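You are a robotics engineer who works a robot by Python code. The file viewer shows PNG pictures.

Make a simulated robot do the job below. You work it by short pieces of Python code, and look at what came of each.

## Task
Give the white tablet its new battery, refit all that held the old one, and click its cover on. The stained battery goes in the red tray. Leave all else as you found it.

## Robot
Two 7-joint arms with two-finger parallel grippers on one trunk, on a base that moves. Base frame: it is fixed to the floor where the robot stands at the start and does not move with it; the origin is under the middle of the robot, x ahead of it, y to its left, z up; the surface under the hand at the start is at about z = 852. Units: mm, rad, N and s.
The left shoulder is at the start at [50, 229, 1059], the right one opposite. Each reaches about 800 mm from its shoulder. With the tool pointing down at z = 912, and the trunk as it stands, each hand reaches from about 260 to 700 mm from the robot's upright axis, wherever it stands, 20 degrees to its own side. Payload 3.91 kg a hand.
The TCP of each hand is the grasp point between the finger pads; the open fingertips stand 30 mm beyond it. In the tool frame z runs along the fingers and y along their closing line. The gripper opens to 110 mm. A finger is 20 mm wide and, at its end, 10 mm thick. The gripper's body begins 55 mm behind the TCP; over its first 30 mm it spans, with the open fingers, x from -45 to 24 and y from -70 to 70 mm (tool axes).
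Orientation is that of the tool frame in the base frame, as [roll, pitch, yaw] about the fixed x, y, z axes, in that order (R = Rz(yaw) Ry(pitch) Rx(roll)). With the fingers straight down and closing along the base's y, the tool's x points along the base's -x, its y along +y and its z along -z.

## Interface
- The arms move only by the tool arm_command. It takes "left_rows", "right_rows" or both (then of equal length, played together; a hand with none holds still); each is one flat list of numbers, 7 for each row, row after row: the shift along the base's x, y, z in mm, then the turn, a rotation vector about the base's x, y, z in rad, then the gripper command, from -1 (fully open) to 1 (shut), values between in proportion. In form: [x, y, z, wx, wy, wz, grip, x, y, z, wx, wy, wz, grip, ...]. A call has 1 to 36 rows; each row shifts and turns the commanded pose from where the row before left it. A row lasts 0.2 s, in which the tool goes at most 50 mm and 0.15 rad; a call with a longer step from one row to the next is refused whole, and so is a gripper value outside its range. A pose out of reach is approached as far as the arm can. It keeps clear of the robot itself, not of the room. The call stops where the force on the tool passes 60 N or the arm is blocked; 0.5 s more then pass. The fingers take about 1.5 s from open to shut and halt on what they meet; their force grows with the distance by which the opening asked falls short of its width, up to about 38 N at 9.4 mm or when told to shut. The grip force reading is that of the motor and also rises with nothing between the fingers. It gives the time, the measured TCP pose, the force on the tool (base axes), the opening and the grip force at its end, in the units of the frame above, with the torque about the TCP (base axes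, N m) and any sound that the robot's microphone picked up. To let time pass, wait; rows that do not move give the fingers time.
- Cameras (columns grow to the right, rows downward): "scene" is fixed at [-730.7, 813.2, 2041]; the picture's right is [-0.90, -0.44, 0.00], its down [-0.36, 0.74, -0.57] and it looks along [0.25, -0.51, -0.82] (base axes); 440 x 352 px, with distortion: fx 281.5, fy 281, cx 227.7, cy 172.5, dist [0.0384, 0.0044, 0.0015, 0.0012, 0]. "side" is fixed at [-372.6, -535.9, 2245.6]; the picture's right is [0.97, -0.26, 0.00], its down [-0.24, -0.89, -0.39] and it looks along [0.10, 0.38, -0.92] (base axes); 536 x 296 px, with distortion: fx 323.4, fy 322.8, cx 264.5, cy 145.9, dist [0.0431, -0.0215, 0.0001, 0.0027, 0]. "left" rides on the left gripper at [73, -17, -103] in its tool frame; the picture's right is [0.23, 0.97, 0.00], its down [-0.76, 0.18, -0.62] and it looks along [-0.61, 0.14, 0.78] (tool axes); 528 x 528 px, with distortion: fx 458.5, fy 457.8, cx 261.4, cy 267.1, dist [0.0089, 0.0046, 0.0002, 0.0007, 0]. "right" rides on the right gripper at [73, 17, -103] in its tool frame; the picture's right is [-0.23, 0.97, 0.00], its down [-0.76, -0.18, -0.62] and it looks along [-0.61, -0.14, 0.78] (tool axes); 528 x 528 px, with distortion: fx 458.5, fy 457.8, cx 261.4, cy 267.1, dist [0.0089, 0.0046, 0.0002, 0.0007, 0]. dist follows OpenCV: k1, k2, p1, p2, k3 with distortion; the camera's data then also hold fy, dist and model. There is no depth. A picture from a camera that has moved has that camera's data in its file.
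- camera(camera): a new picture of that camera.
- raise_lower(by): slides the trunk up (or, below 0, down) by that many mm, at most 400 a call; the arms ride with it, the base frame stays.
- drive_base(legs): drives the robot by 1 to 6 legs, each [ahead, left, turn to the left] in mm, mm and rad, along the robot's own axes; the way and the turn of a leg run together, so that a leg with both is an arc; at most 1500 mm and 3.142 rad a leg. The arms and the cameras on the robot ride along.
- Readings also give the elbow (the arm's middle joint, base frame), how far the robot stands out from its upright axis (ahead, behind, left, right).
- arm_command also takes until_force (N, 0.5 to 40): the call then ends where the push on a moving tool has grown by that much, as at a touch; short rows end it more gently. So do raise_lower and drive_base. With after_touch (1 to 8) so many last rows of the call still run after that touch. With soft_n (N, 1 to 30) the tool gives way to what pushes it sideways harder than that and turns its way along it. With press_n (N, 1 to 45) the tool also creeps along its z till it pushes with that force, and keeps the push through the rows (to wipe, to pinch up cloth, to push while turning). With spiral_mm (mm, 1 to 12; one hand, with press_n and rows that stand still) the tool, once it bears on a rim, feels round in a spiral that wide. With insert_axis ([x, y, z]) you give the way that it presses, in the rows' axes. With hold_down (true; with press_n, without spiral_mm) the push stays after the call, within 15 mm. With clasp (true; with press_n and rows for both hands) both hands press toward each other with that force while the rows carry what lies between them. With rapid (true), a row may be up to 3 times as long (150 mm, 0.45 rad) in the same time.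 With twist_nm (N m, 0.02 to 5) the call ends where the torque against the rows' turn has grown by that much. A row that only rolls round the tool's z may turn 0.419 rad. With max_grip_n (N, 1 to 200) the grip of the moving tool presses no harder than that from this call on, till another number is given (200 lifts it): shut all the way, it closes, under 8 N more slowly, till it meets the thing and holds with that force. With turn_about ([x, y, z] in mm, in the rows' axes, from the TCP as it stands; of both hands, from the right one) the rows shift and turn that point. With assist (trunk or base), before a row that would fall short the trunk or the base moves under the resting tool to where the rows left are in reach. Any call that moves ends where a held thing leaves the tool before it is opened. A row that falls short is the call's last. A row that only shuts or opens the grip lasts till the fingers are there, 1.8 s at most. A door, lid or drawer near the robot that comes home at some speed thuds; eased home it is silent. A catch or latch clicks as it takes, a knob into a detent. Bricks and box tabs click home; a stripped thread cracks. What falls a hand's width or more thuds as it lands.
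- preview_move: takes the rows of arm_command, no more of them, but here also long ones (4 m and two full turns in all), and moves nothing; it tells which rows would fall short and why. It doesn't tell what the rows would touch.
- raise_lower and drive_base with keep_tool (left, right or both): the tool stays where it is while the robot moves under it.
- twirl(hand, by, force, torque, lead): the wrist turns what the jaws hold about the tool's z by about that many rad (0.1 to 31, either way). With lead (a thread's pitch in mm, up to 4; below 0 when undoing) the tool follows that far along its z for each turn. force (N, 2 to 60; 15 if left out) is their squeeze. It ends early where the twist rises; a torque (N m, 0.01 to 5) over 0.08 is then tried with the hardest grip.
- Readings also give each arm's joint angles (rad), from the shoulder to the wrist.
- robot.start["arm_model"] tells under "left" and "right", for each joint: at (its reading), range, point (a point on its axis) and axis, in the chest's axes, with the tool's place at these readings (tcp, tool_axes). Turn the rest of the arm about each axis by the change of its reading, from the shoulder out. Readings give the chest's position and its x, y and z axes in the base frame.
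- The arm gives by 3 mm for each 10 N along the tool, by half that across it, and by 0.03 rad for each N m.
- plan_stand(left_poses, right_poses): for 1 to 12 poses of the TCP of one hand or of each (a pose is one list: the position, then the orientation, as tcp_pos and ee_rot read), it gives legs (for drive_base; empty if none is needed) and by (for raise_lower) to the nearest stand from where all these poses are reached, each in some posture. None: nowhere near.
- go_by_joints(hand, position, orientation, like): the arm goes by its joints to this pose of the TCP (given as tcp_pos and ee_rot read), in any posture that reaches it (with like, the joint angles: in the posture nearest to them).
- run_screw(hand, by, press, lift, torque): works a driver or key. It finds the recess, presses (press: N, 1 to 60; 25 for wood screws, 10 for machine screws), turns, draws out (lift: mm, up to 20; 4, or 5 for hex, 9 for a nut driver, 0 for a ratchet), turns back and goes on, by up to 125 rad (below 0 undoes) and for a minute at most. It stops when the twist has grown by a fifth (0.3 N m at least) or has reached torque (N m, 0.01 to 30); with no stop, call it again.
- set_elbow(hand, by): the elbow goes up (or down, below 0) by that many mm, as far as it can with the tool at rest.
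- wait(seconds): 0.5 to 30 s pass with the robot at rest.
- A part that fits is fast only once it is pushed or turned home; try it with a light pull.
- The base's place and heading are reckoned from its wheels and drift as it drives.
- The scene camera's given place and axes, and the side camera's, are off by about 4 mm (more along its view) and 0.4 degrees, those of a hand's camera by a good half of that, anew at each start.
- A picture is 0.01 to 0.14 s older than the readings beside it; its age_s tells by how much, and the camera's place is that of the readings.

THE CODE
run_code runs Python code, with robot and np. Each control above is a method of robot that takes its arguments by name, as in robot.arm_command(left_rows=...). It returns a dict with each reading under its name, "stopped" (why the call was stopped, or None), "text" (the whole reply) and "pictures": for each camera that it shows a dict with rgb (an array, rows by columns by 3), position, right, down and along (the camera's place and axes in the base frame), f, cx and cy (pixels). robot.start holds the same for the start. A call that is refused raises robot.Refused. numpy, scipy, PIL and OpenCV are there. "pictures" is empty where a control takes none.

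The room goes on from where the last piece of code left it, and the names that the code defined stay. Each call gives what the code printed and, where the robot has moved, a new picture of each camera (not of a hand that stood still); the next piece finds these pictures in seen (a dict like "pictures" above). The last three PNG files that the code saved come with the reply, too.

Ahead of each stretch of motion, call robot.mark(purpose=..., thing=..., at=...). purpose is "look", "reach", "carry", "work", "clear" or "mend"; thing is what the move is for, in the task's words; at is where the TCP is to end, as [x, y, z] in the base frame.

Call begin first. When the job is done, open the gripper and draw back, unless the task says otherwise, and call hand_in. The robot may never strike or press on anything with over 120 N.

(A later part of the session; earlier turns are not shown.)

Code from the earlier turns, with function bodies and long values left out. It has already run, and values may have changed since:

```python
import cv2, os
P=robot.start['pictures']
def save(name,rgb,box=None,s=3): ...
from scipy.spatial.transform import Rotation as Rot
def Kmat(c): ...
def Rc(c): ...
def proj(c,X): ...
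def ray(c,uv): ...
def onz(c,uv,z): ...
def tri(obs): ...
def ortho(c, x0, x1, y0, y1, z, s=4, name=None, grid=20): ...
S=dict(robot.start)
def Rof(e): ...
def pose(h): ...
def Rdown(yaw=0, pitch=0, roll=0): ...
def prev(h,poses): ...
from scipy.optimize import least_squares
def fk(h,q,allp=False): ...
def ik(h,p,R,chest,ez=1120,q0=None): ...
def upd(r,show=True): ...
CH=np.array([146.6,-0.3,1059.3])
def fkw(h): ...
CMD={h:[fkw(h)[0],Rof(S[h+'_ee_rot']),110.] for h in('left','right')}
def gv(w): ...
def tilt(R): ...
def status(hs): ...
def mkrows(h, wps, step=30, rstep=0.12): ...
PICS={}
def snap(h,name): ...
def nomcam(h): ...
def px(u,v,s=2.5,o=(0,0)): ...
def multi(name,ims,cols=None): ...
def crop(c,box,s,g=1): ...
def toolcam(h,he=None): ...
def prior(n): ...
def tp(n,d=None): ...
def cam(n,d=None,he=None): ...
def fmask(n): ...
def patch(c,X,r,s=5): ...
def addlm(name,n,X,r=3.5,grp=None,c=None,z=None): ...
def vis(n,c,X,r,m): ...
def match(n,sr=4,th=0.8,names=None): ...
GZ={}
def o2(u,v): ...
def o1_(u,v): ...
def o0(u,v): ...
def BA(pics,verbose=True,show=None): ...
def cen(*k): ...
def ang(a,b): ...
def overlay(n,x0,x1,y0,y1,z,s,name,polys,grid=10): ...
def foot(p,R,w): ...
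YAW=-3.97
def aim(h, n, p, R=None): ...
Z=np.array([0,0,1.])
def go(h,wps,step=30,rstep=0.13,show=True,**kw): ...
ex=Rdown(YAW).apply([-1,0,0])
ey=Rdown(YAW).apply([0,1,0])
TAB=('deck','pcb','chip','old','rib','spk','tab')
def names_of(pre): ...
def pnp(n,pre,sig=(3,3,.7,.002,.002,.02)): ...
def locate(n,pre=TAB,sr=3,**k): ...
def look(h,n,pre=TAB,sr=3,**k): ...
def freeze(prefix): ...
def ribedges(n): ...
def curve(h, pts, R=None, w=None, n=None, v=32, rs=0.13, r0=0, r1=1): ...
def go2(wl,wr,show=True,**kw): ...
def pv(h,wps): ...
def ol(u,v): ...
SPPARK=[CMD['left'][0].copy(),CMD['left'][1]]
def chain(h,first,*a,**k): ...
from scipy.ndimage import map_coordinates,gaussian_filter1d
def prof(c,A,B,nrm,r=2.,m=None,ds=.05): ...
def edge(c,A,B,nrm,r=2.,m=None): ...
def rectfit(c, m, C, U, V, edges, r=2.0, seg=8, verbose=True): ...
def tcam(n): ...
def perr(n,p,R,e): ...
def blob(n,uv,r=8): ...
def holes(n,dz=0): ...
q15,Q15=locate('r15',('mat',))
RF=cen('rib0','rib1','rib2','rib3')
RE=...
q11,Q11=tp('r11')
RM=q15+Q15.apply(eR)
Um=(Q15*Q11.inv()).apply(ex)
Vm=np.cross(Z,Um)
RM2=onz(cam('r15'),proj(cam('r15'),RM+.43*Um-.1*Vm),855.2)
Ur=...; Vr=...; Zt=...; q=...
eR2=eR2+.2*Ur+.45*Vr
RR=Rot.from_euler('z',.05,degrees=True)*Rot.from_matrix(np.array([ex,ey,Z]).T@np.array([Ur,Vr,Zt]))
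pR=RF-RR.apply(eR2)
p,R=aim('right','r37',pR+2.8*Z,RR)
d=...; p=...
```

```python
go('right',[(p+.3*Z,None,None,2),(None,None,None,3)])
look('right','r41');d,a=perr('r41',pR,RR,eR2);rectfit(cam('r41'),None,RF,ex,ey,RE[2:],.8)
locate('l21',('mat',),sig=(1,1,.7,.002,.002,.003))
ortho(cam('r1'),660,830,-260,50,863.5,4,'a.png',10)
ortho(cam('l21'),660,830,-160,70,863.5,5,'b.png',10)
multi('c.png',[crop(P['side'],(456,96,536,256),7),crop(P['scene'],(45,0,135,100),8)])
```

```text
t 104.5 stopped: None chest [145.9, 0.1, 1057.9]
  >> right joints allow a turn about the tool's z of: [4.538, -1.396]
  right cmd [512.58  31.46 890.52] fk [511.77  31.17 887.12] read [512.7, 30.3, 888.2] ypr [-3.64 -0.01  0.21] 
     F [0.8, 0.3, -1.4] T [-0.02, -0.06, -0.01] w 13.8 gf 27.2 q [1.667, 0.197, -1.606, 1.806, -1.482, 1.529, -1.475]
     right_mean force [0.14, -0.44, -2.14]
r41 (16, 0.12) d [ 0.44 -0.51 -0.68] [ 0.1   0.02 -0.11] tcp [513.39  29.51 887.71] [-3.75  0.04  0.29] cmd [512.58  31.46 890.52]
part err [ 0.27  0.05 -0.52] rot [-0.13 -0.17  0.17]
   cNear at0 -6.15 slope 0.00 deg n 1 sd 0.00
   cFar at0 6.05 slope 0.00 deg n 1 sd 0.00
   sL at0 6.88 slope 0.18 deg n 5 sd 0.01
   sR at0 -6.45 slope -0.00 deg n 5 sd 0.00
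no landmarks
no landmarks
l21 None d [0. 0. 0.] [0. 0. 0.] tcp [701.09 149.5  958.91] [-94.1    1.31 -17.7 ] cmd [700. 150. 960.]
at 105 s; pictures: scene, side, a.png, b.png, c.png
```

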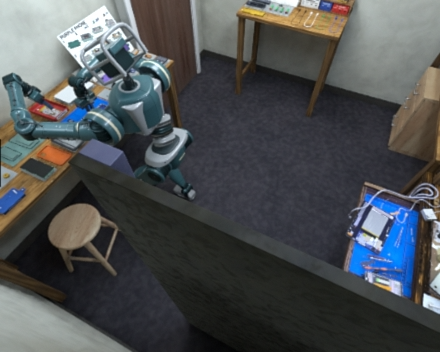

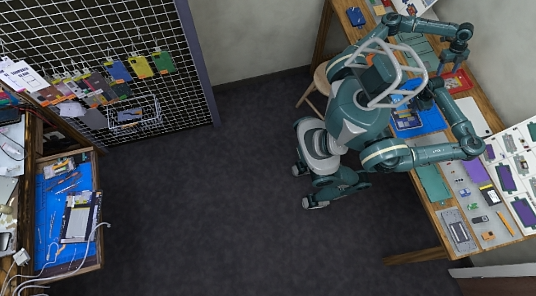

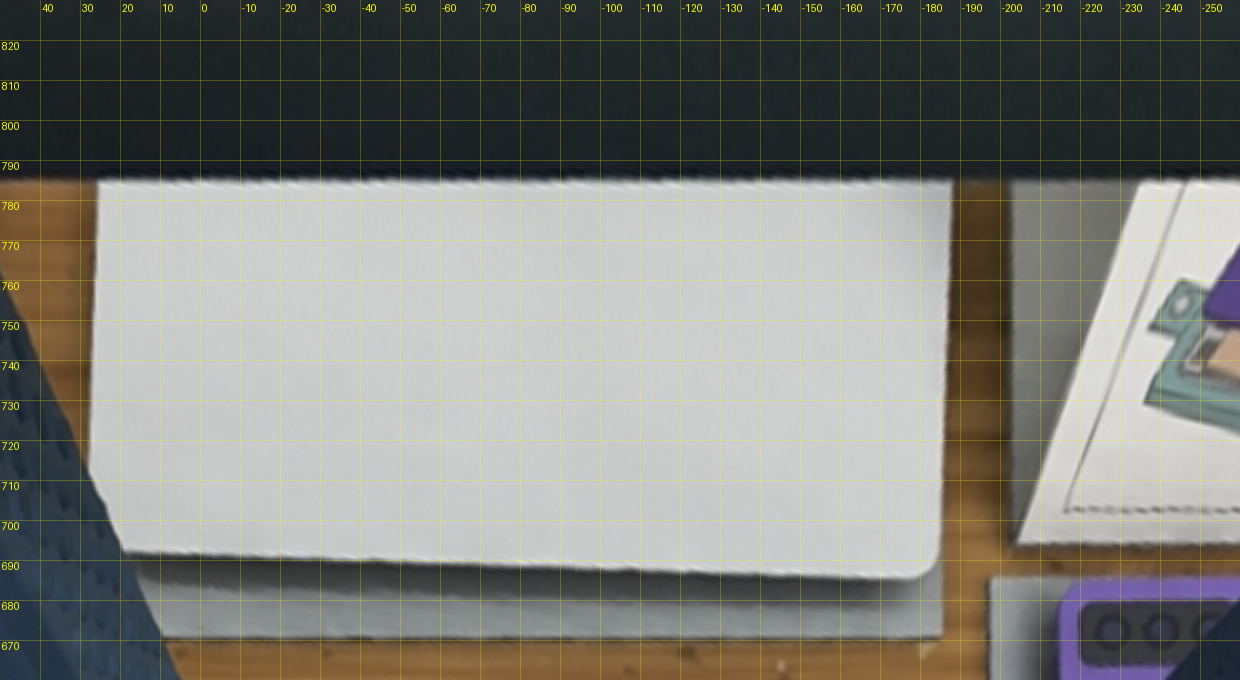

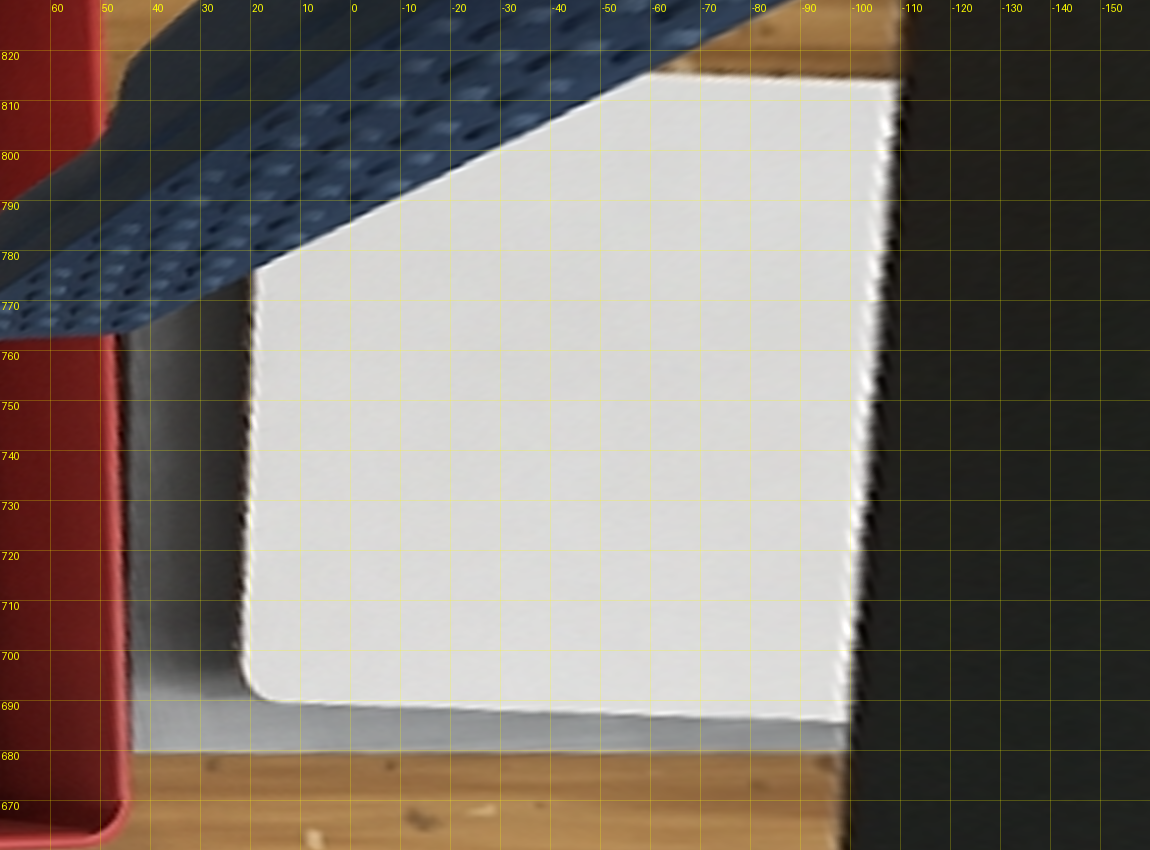

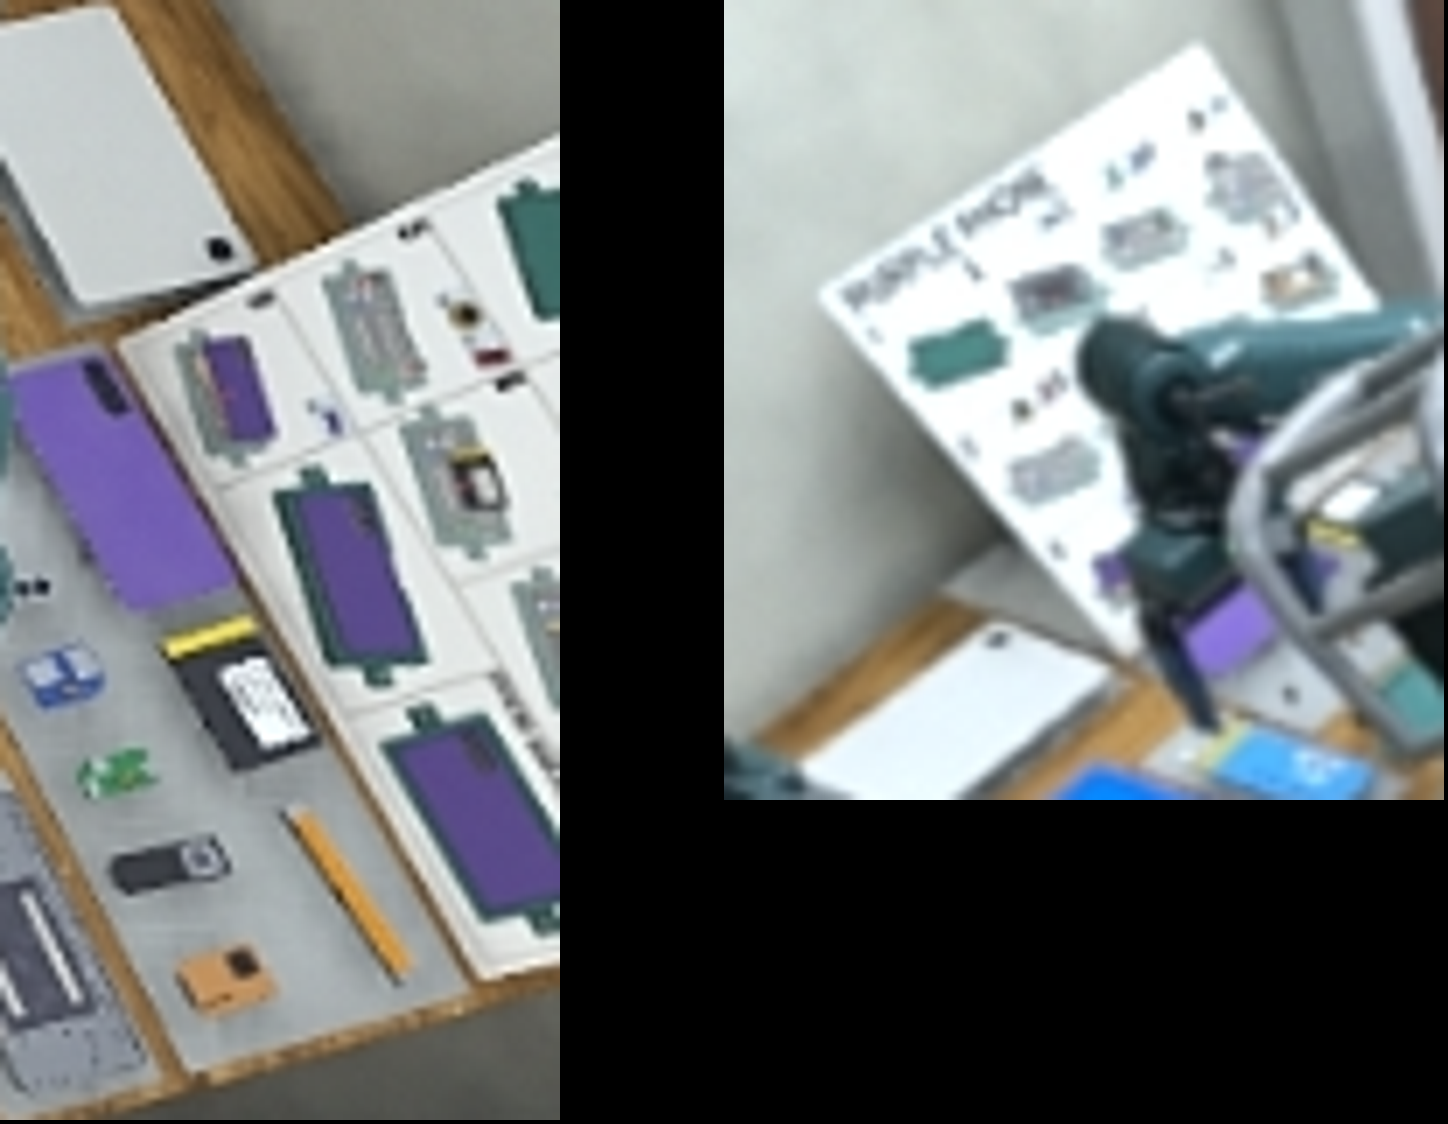

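```python
def ony(c,uv,y): d=ray(c,uv);return c['position']+d*(y-c['position'][1])/d[1]
c=cam('r1');b=onz(c,proj(c,np.array([694,-204,863.5])),853.);print('poster foot',b,'edge',ony(c,proj(c,np.array([785,-235,863.5])),b[1]))
bs=onz(P['side'],px(120,345,7,(456,96)),853);print('side',bs,ony(P['side'],px(558,133,7,(456,96)),bs[1]))
bc=onz(P['scene'],px(1128-724,660,8,(45,0)),853);print('scene',bc,ony(P['scene'],px(818-724,293,8,(45,0)),bc[1]))
# tablet outline
TC=np.array([470,45,GZ['rim']]);TE=[('far','u',62,-96,96),('near','u',-62,-96,96),('left','v',105,-52,52),('right','v',-105,-52,52)]
for n in('r2','l2','r5','l13','r0'): print(n);rectfit(cam(n),fmask(n),TC,ex,ey,TE,1.0)
CC=np.array([748.3,-79.7,867.6]);CY=-1.9
def clasp_poses(C,yaw,phi=33,gap=0,dl=3.2,dr=4.2,u=-6):
    U=Rdown(yaw).apply([-1,0,0]);V=np.cross(Z,U)
    RL=Rdown(yaw-90);pL=C+(105+gap)*V-dl*Z-RL.apply([-10,0,30])
    RRt=Rot.from_euler('z',yaw,degrees=True)*Rdown(0,-phi,3.6);pRt=C-(105+gap)*V+u*U-dr*Z-RRt.apply([10,-55.3,30])
    return (pL,RL),(pRt,RRt)
A=clasp_poses(CC,CY);B=clasp_poses(TC+1.3*Z,YAW)
print(A[0][0],A[1][0],B[0][0],B[1][0])
print(prev('left',[A[0],(A[0][0]+20*Z,A[0][1]),B[0]]));print(prev('right',[A[1],B[1]]))
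for k in(A,B): print(ik('left',*k[0],CH),ik('right',*k[1],CH))
```

```text
poster foot [ 701.93 -208.77  853.  ] edge [ 734.94 -208.77  910.01]
side [ 704.59 -210.14  853.  ] [ 819.11 -210.14 1089.31]
scene [ 717.89 -192.86  853.  ] [ 865.32 -192.86 1118.82]
r2
   far at0 62.57 slope -0.01 deg n 19 sd 0.03
   near at0 -62.53 slope -0.05 deg n 19 sd 0.01
   left at0 104.65 slope 0.00 deg n 1 sd 0.00
   right at0 -105.30 slope 0.00 deg n 13 sd 0.00
l2
   far at0 62.55 slope -0.00 deg n 6 sd 0.00
   near at0 -62.41 slope -0.11 deg n 4 sd 0.01
   left at0 104.65 slope 0.00 deg n 13 sd 0.00
r5
   far at0 62.62 slope 0.07 deg n 4 sd 0.02
   near at0 -62.37 slope 0.14 deg n 4 sd 0.01
   right at0 -105.42 slope 0.05 deg n 6 sd 0.01
l13
   far at0 62.53 slope -0.02 deg n 8 sd 0.01
   near at0 -62.45 slope -0.00 deg n 4 sd 0.00
r0
   far at0 62.52 slope -0.01 deg n 7 sd 0.05
   near at0 -62.53 slope -0.04 deg n 11 sd 0.03
   right at0 -105.32 slope -0.09 deg n 13 sd 0.09
[752.11  35.24 894.4 ] [ 732.64 -130.94  897.42] [477.96 159.72 889.79] [452.5   -5.64 892.81]
every row is in reach
every row is in reach
(array([ 1.8 , -0.06, -2.14,  0.68,  2.18, -1.41, -0.99]), np.float64(0.0), array([ 499.,  194., 1120.])) (array([ 1.82,  0.56, -1.92,  1.66, -1.92,  1.06, -1.85]), np.float64(0.0), array([ 462., -379., 1120.]))
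(array([ 1.87,  0.85, -1.82,  2.28,  1.71, -1.43, -0.24]), np.float64(0.0), array([ 407.,  449., 1120.])) (array([ 1.78,  0.16, -1.73,  2.37, -1.99,  1.67, -0.84]), np.float64(0.0), array([ 500., -259., 1120.]))
at 105 s; pictures: scene, side
```

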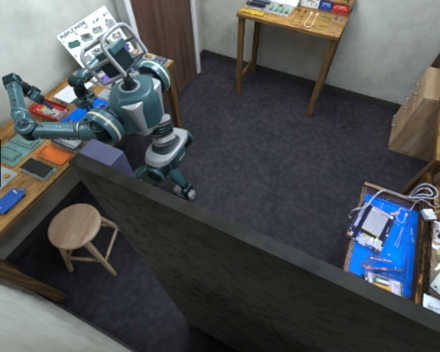

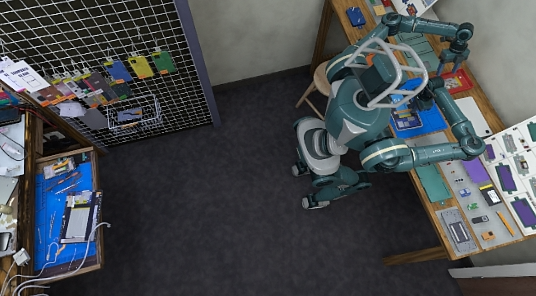

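```python
TC=TC+.03*ex-.33*ey
robot.mark(purpose='clear',thing='ribbon cable over the battery',at=list(pR+20*Z))
go('right',[(CMD['right'][0]-.8*Z,None,None,1),(None,None,25,1)],max_grip_n=200)
wr=chain('right',[(CMD['right'][0]+20*Z,None,25,1)],[[600,-70,930],A[1][0]+[-25,-2,22]],A[1][1],110,n=9)
wl=[(None,None,None,3)]+curve('left',[SPPARK[0]+[25,2,50],SPPARK[0]+9*Z],SPPARK[1],54,n=7)
print(pv('right',wr),pv('left',wl))
robot.mark(purpose='reach',thing='speaker over the battery',at=list(SPPARK[0]))
go2(wl,wr)
snap('right','r42');prior('r42');snap('left','l22');prior('l22');prior('l11');prior('l12')
save('a.png',PICS['r42']['rgb'],(0,0,528,400),2.5)
# speaker in the hand's frame
PICS['l9']['d']=pnp('l9',TAB);q9,Q9=tp('l9');SP=cen('spk0');eP=Q9.inv().apply(SP-q9);Up,Vp,Zp=Q9.inv().apply([ex,ey,Z])
PE=[('a','u',11,-3,3),('b','u',-11,-3,3),('c','v',7.5,-5,7),('d','v',-7.5,-5,7),('lip','v',-11,-18,18)]
def spk(n,dz=0):
    o=rectfit(tcam(n),None,eP-dz*Zp,Up,Vp,PE,1.1,6,False);m={k:v[:,1].mean() for k,v in o.items()}
    r=np.array([(m['a']+m['b'])/2,(m['c']+m['d'])/2,np.degrees(np.polyfit(*o['lip'].T,1)[0])]);print(n,'u v ang',r,'size %.2f %.2f lip %.2f'%(m['a']-m['b'],m['c']-m['d'],m['lip']));return r
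s9=spk('l9');spk('l11');spk('l12');spk('l22',9);print(tp('l22')[0]-tp('l11')[0])
```

```text
t 105.2 stopped: None chest [145.8, 0.1, 1058.0]
  >> right joints allow a turn about the tool's z of: [4.538, -1.396]
  right cmd [512.58  31.46 889.72] fk [511.36  30.55 887.2 ] read [511.3, 30.0, 888.9] ypr [-3.64 -0.02  0.32] 
     F [0.7, -0.3, -0.7] T [-0.01, 0.02, 0.0] w 24.8 gf 0.1 q [1.667, 0.199, -1.606, 1.81, -1.484, 1.529, -1.471]
every row is in reach every row is in reach
t 107.8 stopped: None chest [146.6, 0.1, 1054.2]
  >> left joints allow a turn about the tool's z of: [2.269, -3.665]
  >> right joints allow a turn about the tool's z of: [5.585, -1.222]
  left cmd [588.   140.   892.64] fk [588.84 140.68 891.85] read [589.0, 138.7, 892.9] ypr [-93.86   1.21 -17.72] 
     F [-0.4, -0.5, -0.1] T [0.02, 0.01, 0.0] w 54.1 gf 0.1 q [1.531, 0.827, -1.461, 1.855, 1.747, -1.403, -0.621]
  right cmd [ 707.64 -132.94  919.42] fk [ 707.3  -134.3   917.79] read [707.6, -134.5, 918.2] ypr [ -2.12 -33.3    2.65] 
     F [-0.3, -1.0, 0.6] T [0.01, -0.01, 0.0] w 110.0 gf 0.1 q [1.71, 0.653, -1.679, 1.775, -1.993, 1.253, -1.874]
l9 u v ang [ 0.   -0.15  0.04] size 21.70 14.90 lip -10.67
l11 u v ang [ 0.   -0.15  0.14] size 21.70 14.90 lip -10.65
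l12 u v ang [ 0.05 -0.11  0.04] size 21.70 14.88 lip -10.61
l22 u v ang [ 0.05 -0.93  0.11] size 21.70 14.95 lip -11.68
[-0.35  0.91  8.9 ]
at 108 s; pictures: scene, right, left, side, a.png
```

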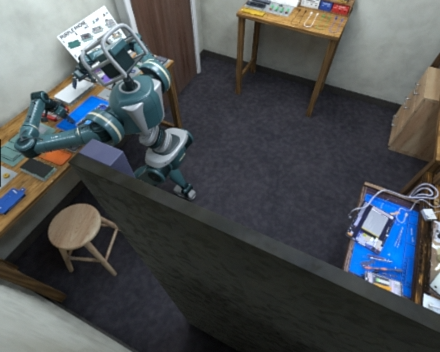

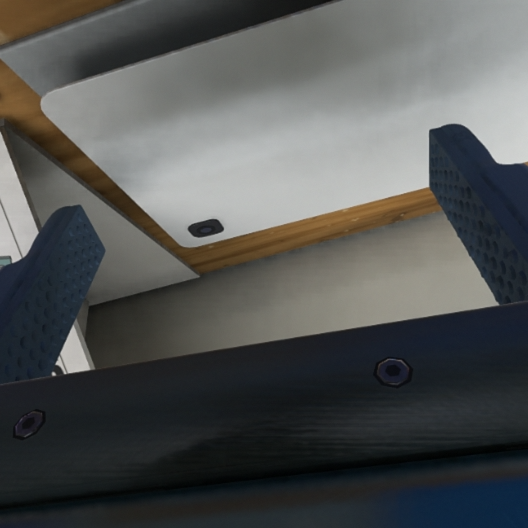

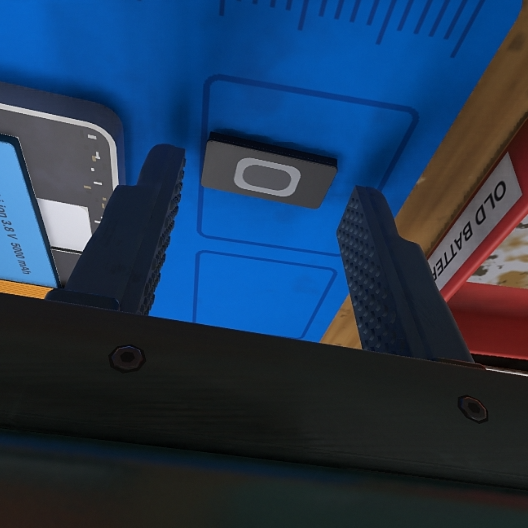

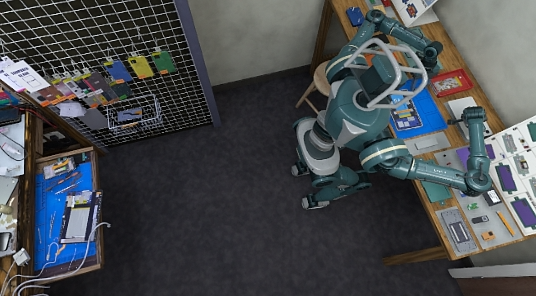

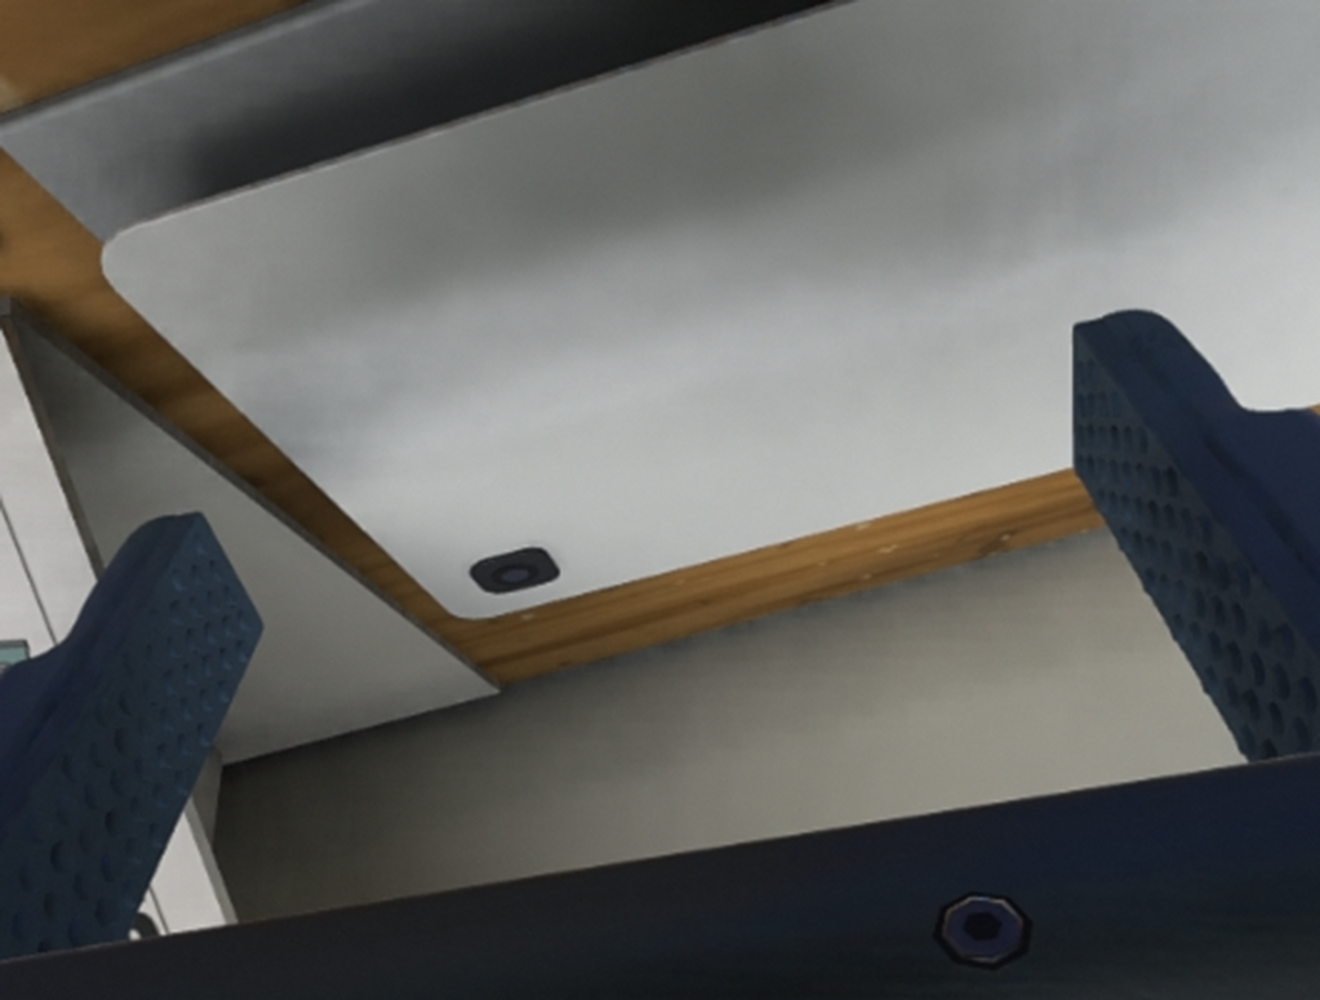

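```python
p=CMD['left'][0]+np.array([0,-.7,-8.7])
go('left',[(p+2*Z,None,None,2),(p,None,None,2)],until_force=3)
snap('left','l23');prior('l23');print(tp('l23')[0]-tp('l11')[0],PICS['l23']['fk'][0]-PICS['l11']['fk'][0]);s=spk('l23',.2)
if abs(s[0])<1 and abs(s[1]-s9[1])<.7:
    go('left',[(None,None,0,1)],max_grip_n=28)
    snap('left','l24');spk('l24',.2);spk('l24',0)
```

```text
t 108.9 stopped: None chest [146.6, 0.1, 1054.1]
  >> left joints allow a turn about the tool's z of: [2.269, -3.665]
  left cmd [588.   139.3  883.94] fk [589.45 140.47 883.15] read [589.4, 138.9, 883.6] ypr [-93.92   1.22 -17.66] 
     F [0.8, 0.1, 0.9] T [0.0, 0.01, 0.0] w 54.1 gf 0.0 q [1.515, 0.826, -1.468, 1.854, 1.731, -1.389, -0.627]
[-0.23  1.    0.51] [ 1.14  0.85 -0.49]
l23 u v ang [-0.78 -0.8   0.27] size 21.75 14.90 lip -11.33
t 110.1 stopped: None chest [146.6, 0.1, 1054.1]
  >> left joints allow a turn about the tool's z of: [2.269, -3.665]
  left cmd [588.   139.3  883.94] fk [589.27 139.67 883.16] read [589.4, 138.9, 883.5] ypr [-93.92   1.34 -17.66] 
     F [0.4, -0.4, -0.1] T [0.02, -0.01, 0.0] w 43.3 gf 22.5 q [1.515, 0.824, -1.468, 1.854, 1.731, -1.389, -0.627]
     left_mean force [-0.08, 0.08, -0.22]
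l24 u v ang [ 0.08 -0.89  0.19] size 21.75 14.97 lip -11.60
l24 u v ang [ 0.05 -0.81  0.11] size 21.70 14.93 lip -11.37
at 110 s; pictures: scene, left, side
```

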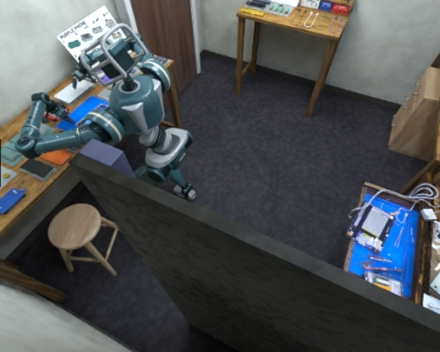

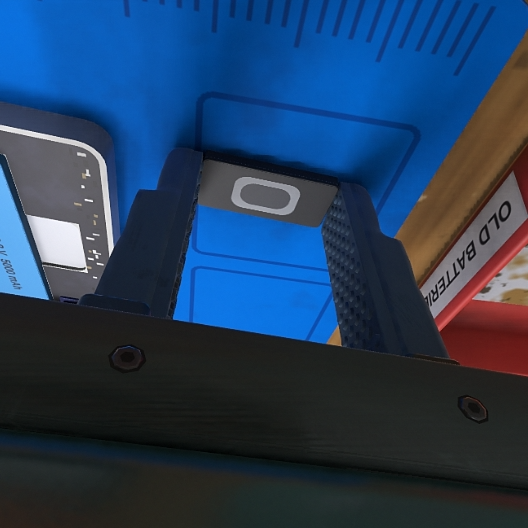

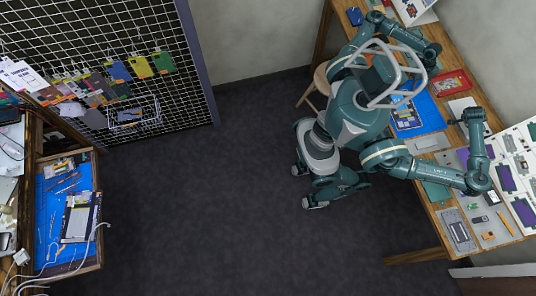

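```python
c=cam('l11')
for i,uv in enumerate([(207,96),(417,128),(198,247),(197,270),(218,27),(303,41),(384,56),(462,69),(133,14),(332,286)]):
    addlm(f'loc{i}','l11',onz(c,uv,GZ['mat']),4,None,c)
q,Q=locate('l24',('loc',));dq=q-tp('l11')[0];print(dq)
q11_,Q11_=tp('l11');dz=((q+Q.apply(eP))-(q11_+Q11_.apply(eP)))[2];s=spk('l24',dz)
eP2=eP-dz*Zp+(s[0]-s9[0])*Up+(s[1]-s9[1])*Vp
pP=SP-Q9.apply(eP2);print(dz,pP,q9)
p,R=aim('left','l9',pP,Q9)
robot.mark(purpose='carry',thing='speaker over the battery',at=list(pP))
go('left',chain('left',[(CMD['left'][0]+16*Z,None,None,1)],[[540,141,912],p+[5,0,19],p+7*Z],R,n=6))
look('left','l25');d,a=perr('l25',pP,Q9,eP2);spk('l25',dz)
go('left',[(CMD['left'][0]-d*[.8,.8,1]+2*Z,None,None,2)],until_force=3)
look('left','l26');d,a=perr('l26',pP,Q9,eP2)
```

```text
l24 (6, 0.13) d [ 0.95 -0.53 -0.44] [0.01 0.04 0.07] tcp [590.09 139.01 882.69] [-93.85   1.36 -17.65] cmd [588.   139.3  883.94]
[ 0.7   0.48 -0.05]
l24 u v ang [ 0.03 -0.77  0.25] size 21.65 14.90 lip -11.32
-0.05168083111470878 [476.99 141.32 887.83] [476.97 140.69 887.88]
t 111.9 stopped: None chest [147.2, -0.9, 1055.0]
  >> left joints allow a turn about the tool's z of: [2.618, -3.316]
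  left cmd [475.85 142.94 893.71] fk [477.8  143.18 891.51] read [476.8, 143.8, 892.4] ypr [-93.92   1.35 -17.77] 
     F [0.3, 0.3, -0.5] T [0.02, 0.0, 0.02] w 43.3 gf 22.6 q [1.525, 1.018, -1.452, 2.297, 1.717, -1.358, -0.37]
l25 (5, 0.1) d [ 0.22 -1.29  0.37] [ 0.03 -0.02 -0.04] tcp [477.13 142.05 892.08] [-93.95   1.3  -17.72] cmd [475.85 142.94 893.71]
part err [0.2  0.71 4.25] rot [-0.04 -0.15 -0.08]
l25 u v ang [ 0.03 -0.77  0.1 ] size 21.65 14.90 lip -11.33
t 112.7 stopped: None chest [147.2, -0.9, 1054.9]
  >> left joints allow a turn about the tool's z of: [2.618, -3.316]
  left cmd [475.69 142.37 891.46] fk [477.49 141.56 890.71] read [477.4, 142.4, 890.4] ypr [-93.92   1.16 -17.67] 
     F [-0.4, 0.3, -1.3] T [0.0, 0.04, 0.02] w 43.3 gf 22.6 q [1.524, 1.014, -1.454, 2.299, 1.712, -1.354, -0.367]
l26 (5, 0.06) d [-0.2  -1.56  0.81] [ 0.01 -0.01 -0.04] tcp [476.72 141.1  890.74] [-93.96   1.21 -17.68] cmd [475.69 142.37 891.46]
part err [-0.17 -0.21  2.9 ] rot [ 0.   -0.24 -0.07]
at 113 s; pictures: scene, left, side
```

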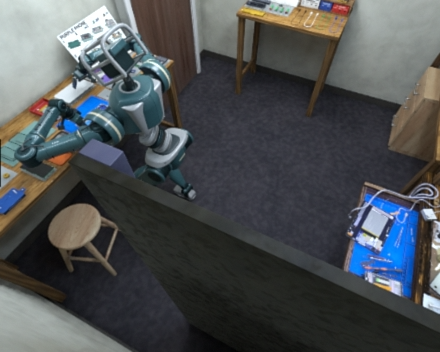

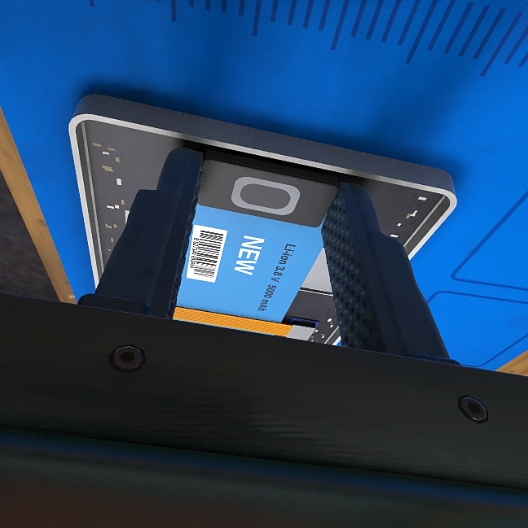

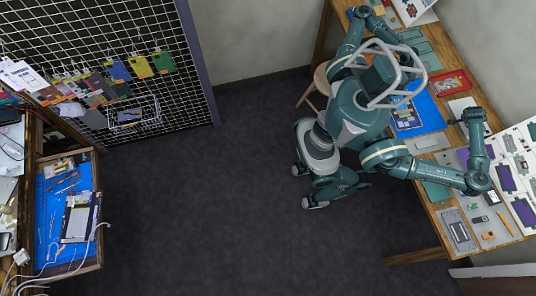

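```python
robot.mark(purpose='work',thing='speaker over the battery',at=list(pP))
p=CMD['left'][0]-d*[.7,.7,1]
go('left',[(p+1.5*Z,None,None,1),(p-2.2*Z,None,None,5)])
look('left','l27');d,a=perr('l27',pP,Q9,eP2);spk('l27',dz)
if 'snap' in S['text']:
    go('left',[(p+.2*Z,None,None,2),(None,None,None,3)])
    look('left','l28');d,a=perr('l28',pP,Q9,eP2);spk('l28',dz)
```

```text
t 114.0 stopped: None chest [147.0, -0.9, 1055.0]
  >> left joints allow a turn about the tool's z of: [2.618, -3.316]
  >> heard: snap
  left cmd [475.81 142.52 886.36] fk [477.14 142.13 886.98] read [476.2, 141.6, 887.0] ypr [-93.92   1.22 -17.72] 
     F [0.5, 1.0, 4.0] T [0.02, 0.01, -0.03] w 43.3 gf 23.7 q [1.515, 1.016, -1.459, 2.299, 1.703, -1.349, -0.368]
l27 (5, 0.11) d [ 0.32 -0.46  1.43] [ 0.03 -0.02 -0.08] tcp [476.89 141.26 887.74] [-94.     1.23 -17.67] cmd [475.81 142.52 886.36]
part err [-0.01 -0.05 -0.09] rot [ 0.01 -0.23 -0.12]
l27 u v ang [ 0.03 -0.77  0.16] size 21.65 14.90 lip -11.33
t 115.1 stopped: None chest [147.3, -0.9, 1054.9]
  >> left joints allow a turn about the tool's z of: [2.618, -3.316]
  left cmd [475.81 142.52 888.76] fk [477.26 141.98 887.74] read [476.2, 141.5, 887.5] ypr [-93.87   1.43 -17.59] 
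     F [-0.4, -1.2, -0.7] T [0.0, 0.02, -0.01] w 43.3 gf 22.9 q [1.517, 1.014, -1.457, 2.299, 1.705, -1.353, -0.367]
     left_mean force [-0.27, -0.46, -1.59]
l28 (5, 0.03) d [ 0.39 -0.68  0.49] [ 0.   -0.01 -0.18] tcp [477.03 141.2  887.78] [-94.07   1.43 -17.54] cmd [475.81 142.52 888.76]
part err [ 0.03 -0.05 -0.07] rot [ 0.13 -0.06 -0.24]
l28 u v ang [ 0.03 -0.77  0.18] size 21.65 14.90 lip -11.32
at 115 s; pictures: scene, side
```

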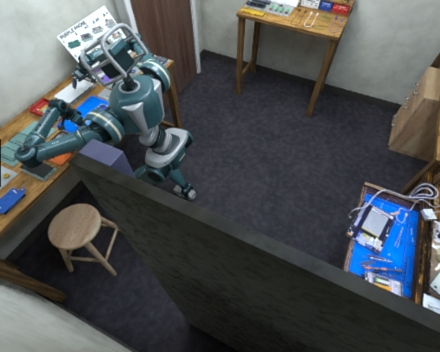

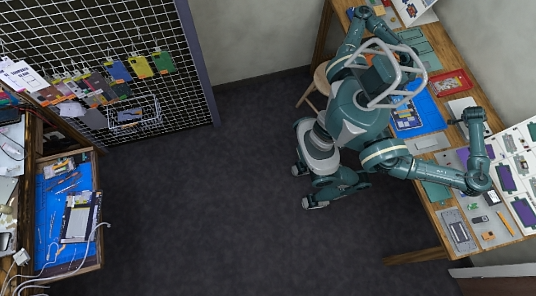

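```python
robot.mark(purpose='clear',thing='speaker over the battery',at=[495,110,935])
go('left',[(CMD['left'][0]-.5*Z,None,None,1),(None,None,52,1)],show=False,max_grip_n=200)
go('left',chain('left',[(CMD['left'][0]+15*Z,None,52,1)],[[490,112,940]],Rdown(CY-90),n=3))
look('left','l29')
ortho(cam('l29'),395,545,-70,160,GZ['rib'],6,'a.png',0)
print('ribbon near end');rectfit(cam('l29'),fmask('l29'),cen('rib4','rib5','rib6','rib7'),ex,ey,RE[:4],.9)
print('ribbon far end');rectfit(cam('l29'),fmask('l29'),RF,ex,ey,RE,.9)
robot.mark(purpose='reach',thing='tablet cover',at=list(A[0][0]))
go('left',curve('left',[[640,65,940],A[0][0]+[-6,5,30],A[0][0]+[0,4,14]],A[0][1],n=9))
snap('left','l30');prior('l30');snap('right','r43');prior('r43')
save('b.png',PICS['l30']['rgb'],(0,0,528,400),2.5)
```

```text
t 117.1 stopped: None chest [147.2, -0.8, 1054.9]
  >> left joints allow a turn about the tool's z of: [2.793, -3.142]
  left cmd [490. 112. 940.] fk [491.65 110.86 939.81] read [492.3, 110.7, 940.2] ypr [-91.94  -0.1    0.23] 
     F [0.5, 0.3, 0.2] T [-0.03, 0.0, -0.01] w 51.9 gf 0.0 q [1.723, 0.672, -1.466, 2.15, 1.777, -1.676, -0.11]
l29 (24, 0.07) d [-1.2  -0.45  0.41] [-0.01 -0.01 -0.12] tcp [490.98 109.87 939.73] [-92.01  -0.12   0.26] cmd [490. 112. 940.]
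ribbon near end
ribbon far end
   cL at0 7.60 slope 0.00 deg n 1 sd 0.00
   cR at0 -7.55 slope 0.00 deg n 1 sd 0.00
   cNear at0 -6.05 slope 0.00 deg n 1 sd 0.00
   cFar at0 5.90 slope 0.00 deg n 1 sd 0.00
   sL at0 6.58 slope 0.14 deg n 5 sd 0.04
   sR at0 -6.63 slope -0.14 deg n 5 sd 0.02
t 119.3 stopped: None chest [146.8, -0.1, 1055.2]
  >> left joints allow a turn about the tool's z of: [1.92, -3.84]
  left cmd [752.11  39.24 908.4 ] fk [753.55  39.28 908.34] read [753.8, 38.2, 906.6] ypr [-92.05  -0.03   0.11] 
     F [-0.6, 0.8, 0.8] T [-0.03, 0.0, -0.02] w 51.9 gf 0.0 q [1.641, -0.003, -1.55, 0.661, 1.597, -1.641, -0.939]
at 119 s; pictures: scene, left, side, a.png, b.png
```

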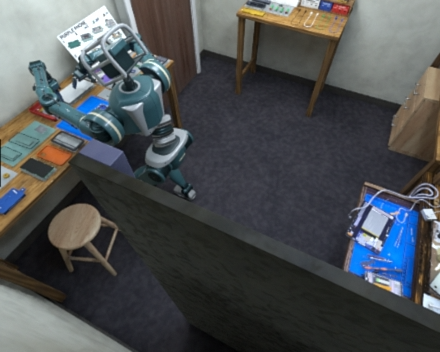

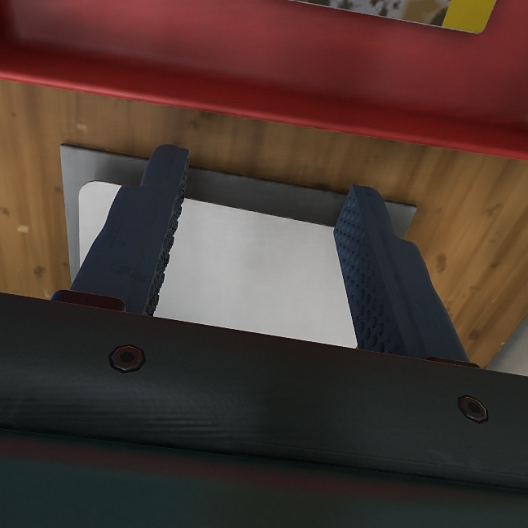

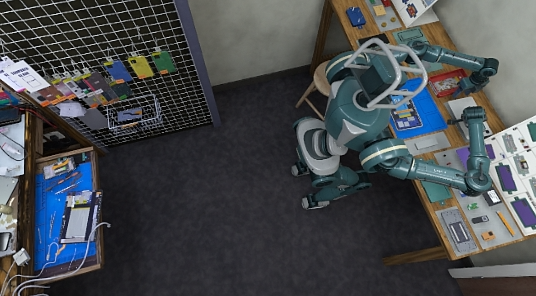

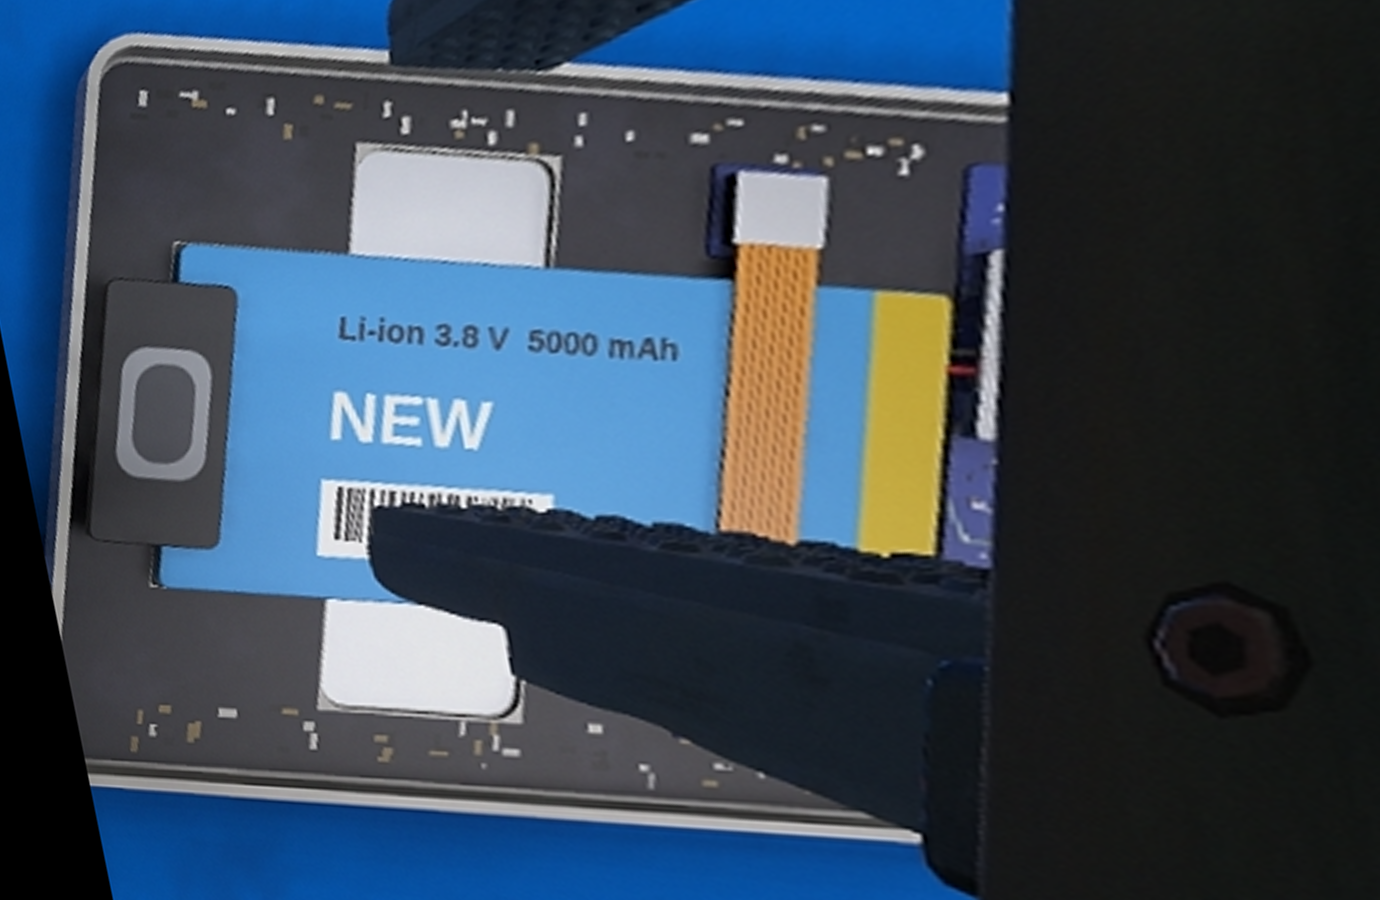

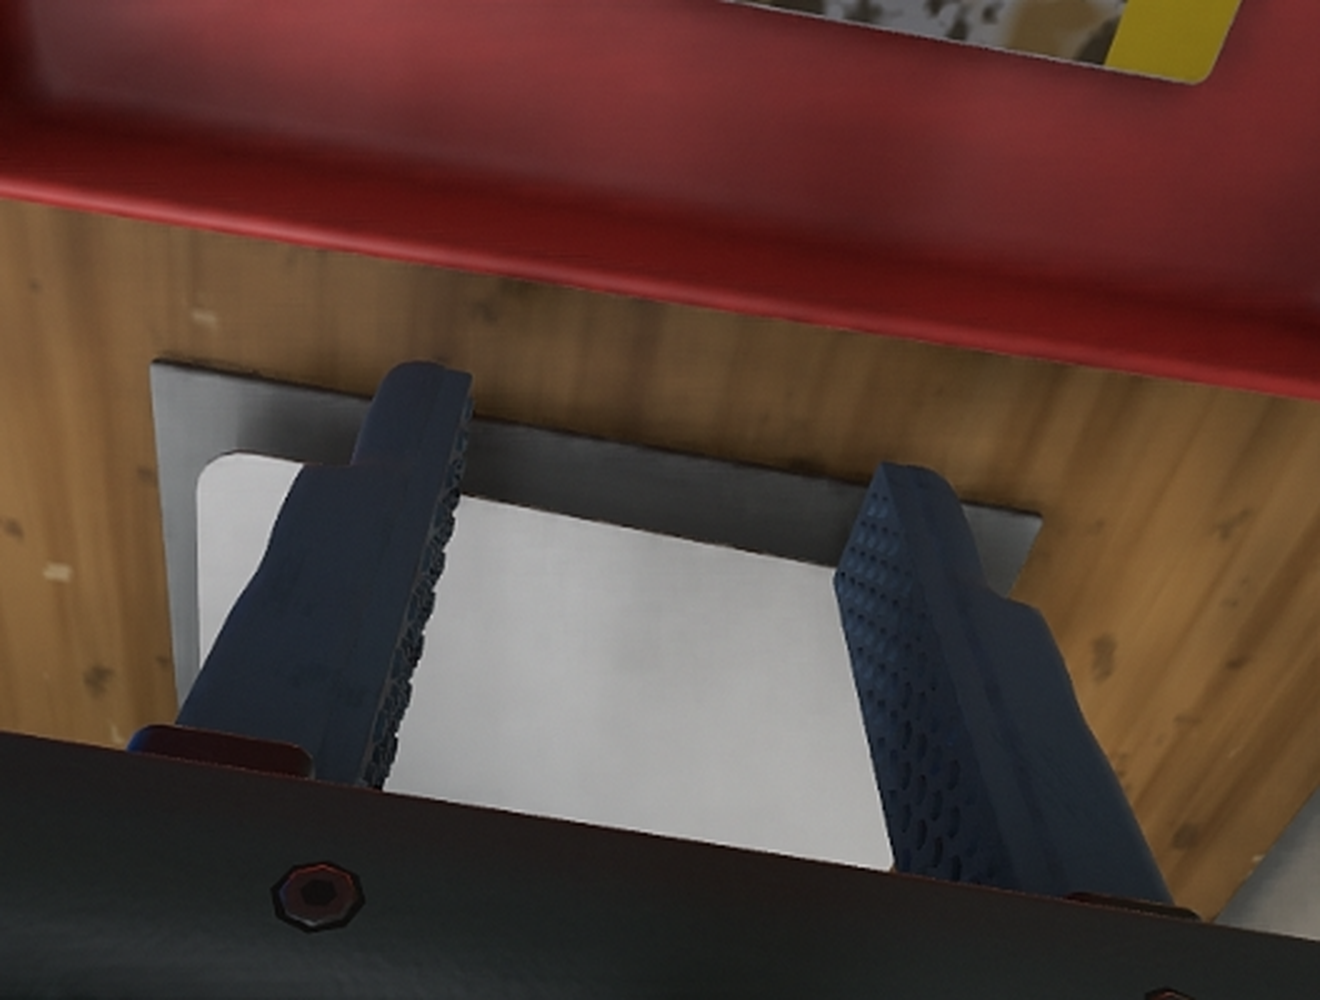

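```python
CE=[('far','u',62.5,-96,96),('near','u',-62.5,-96,96),('left','v',105,-54,54),('right','v',-105,-54,54)]
def fmask2(n):
    c=PICS[n];t=toolcam(c['h']);m=np.zeros((528,528),np.uint8);w=c['w']/2
    for s in(1,-1):
        for (z0,z1,th,hw) in((8,30,11,10.2),(-55,12,17,10.8)):
            cv2.fillConvexPoly(m,cv2.convexHull(proj(t,[[x,s*y,z] for x in(-hw,hw) for y in(w,w+th) for z in(z0,z1)]).astype(np.int32)),1)
    a,b=(380,298) if c['h']=='right' else (288,372)
    cv2.fillConvexPoly(m,np.array([[0,a],[528,b],[528,528],[0,528]],np.int32),1);return m
def edgepts(n,C,R,edges,r=3,seg=6,sign=-1):
    # pixel points where brightness falls going outward
    c=cam(n);m=fmask2(n);U,V=R.apply([1,0,0]),R.apply([0,1,0]);out=[]
    for nm,ax,co,a,b in edges:
        N,T=(U,V) if ax=='u' else (V,U);sg=np.sign(co)
        for t in np.arange(a,b-seg+.01,seg):
            o=prof(c,C+N*co+T*t,C+N*co+T*(t+seg),N*sg,r,m)
            if o is None: continue
            s,p=o;g=sign*gaussian_filter1d(p.min(1),4,order=1);i=np.argmax(g)
            if 3<i<len(s)-4 and g[i]>.25: out.append((nm,0 if ax=='u' else 1,co,proj(c,C+N*(co+sg*s[i])+T*(t+seg/2))))
    return out
def eres(c,C,R,E):
    uv=np.array([e[3] for e in E]);p=cv2.undistortPoints(uv.reshape(-1,1,2),Kmat(c),np.array(c['dist'],float))[:,0]
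    D=R.inv().apply(np.c_[p,np.ones(len(p))]@Rc(c));o=R.inv().apply(c['position']-C);X=o+D*(-o[2]/D[:,2])[:,None]
    return np.array([X[i,e[1]]-e[2] for i,e in enumerate(E)])
def rob(e): return np.sign(e)*np.sqrt(2*(np.sqrt(1+e*e)-1))
def coverfit(pics,C,R,fixed=(),tiltsig=1e-4,zprior=None,r=3):
    for it in range(2):
        E={n:edgepts(n,C,R,CE,r if it==0 else 1.5) for n in pics};free=[n for n in pics if n not in fixed]
        def f(x):
            Cx=x[:3];Rx=Rot.from_rotvec(x[3:6]);r=[x[3:5]/tiltsig]
            if zprior: r.append([(x[2]-zprior[0])/zprior[1]])
            for n in pics:
                d=x[6+6*free.index(n):][:6] if n in free else None
                if E[n]: r.append(rob(eres(cam(n,d),Cx,Rx,E[n])/.25))
                if n in free: r.append(d/np.array([.8,.8,.8,.002,.002,.002]))
            return np.concatenate(r)
        x=least_squares(f,np.concatenate([C,R.as_rotvec()]+[PICS[n]['d'] for n in free]),x_scale=[1,1,1,.005,.005,.005]*(1+len(free))).x
        C=x[:3];R=Rot.from_rotvec(x[3:6])
        for j,n in enumerate(free): PICS[n]['d']=x[6+6*j:][:6].copy()
    print('cover',C,np.degrees(R.as_rotvec()))
    for n in pics:
        e=eres(cam(n),C,R,E[n]) if E[n] else [];print(' ',n,PICS[n]['d'][:3],np.degrees(PICS[n]['d'][3:]),{k:(sum(a[0]==k for a in E[n]),round(float(np.median([b for a,b in zip(E[n],e) if a[0]==k])),2)) for k in {a[0] for a in E[n]}})
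    return C,R
CC,CR=coverfit(['r1','l21','r42','r43','l30','l20'],CC,Rot.from_euler('z',CY,degrees=True),fixed=('r1',),r=4)
def tips(n,C,R):
    q,Q=tp(n);w=PICS[n]['w']/2
    pts=[[-10,-w,30],[-10,w,30]] if PICS[n]['h']=='left' else [[10,-w,30],[10,w,30]]
    o=R.inv().apply(q+Q.apply(pts)-C);print(n,'tips in cover frame',o.round(2).tolist(),'rot',tilt(R.inv()*Q));return o
tips('l30',CC,CR);tips('r43',CC,CR)
multi('a.png',[crop(PICS['r43'],(20,40,180,140),8,.8)])
```

```text
cover [747.64 -80.13 868.14] [-0. -0. -2.]
  r1 [-0.46  0.23 -0.46] [-0.01  0.04 -0.02] {'left': (8, -0.03), 'near': (31, -0.0), 'right': (14, 0.02)}
  l21 [-0.64 -0.77  0.27] [-0.01  0.06 -0.07] {'left': (11, 0.02), 'far': (4, 0.02), 'near': (17, 0.0)}
  r42 [ 1.28 -0.18 -0.48] [ 0.06  0.1  -0.08] {'far': (19, -0.01), 'near': (11, -0.06), 'right': (18, -0.0)}
  r43 [ 1.42 -0.04 -0.57] [ 0.05  0.12 -0.04] {'far': (19, 0.01), 'near': (12, -0.05), 'right': (18, 0.01)}
  l30 [-0.81 -0.31  0.45] [-0.01  0.02 -0.01] {'left': (8, 0.01), 'near': (2, 0.04)}
  l20 [ 0.01  0.29 -0.13] [0.01 0.   0.01] {'left': (5, -0.02)}
l30 tips in cover frame [[-24.87, 108.02, 8.68], [27.03, 107.96, 8.72]] rot [-90.06  -0.04   0.16]
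r43 tips in cover frame [[-29.23, -108.65, 14.98], [-29.23, 1.11, 22.29]] rot [  0.   -33.03   3.81]
at 119 s; pictures: a.png
```

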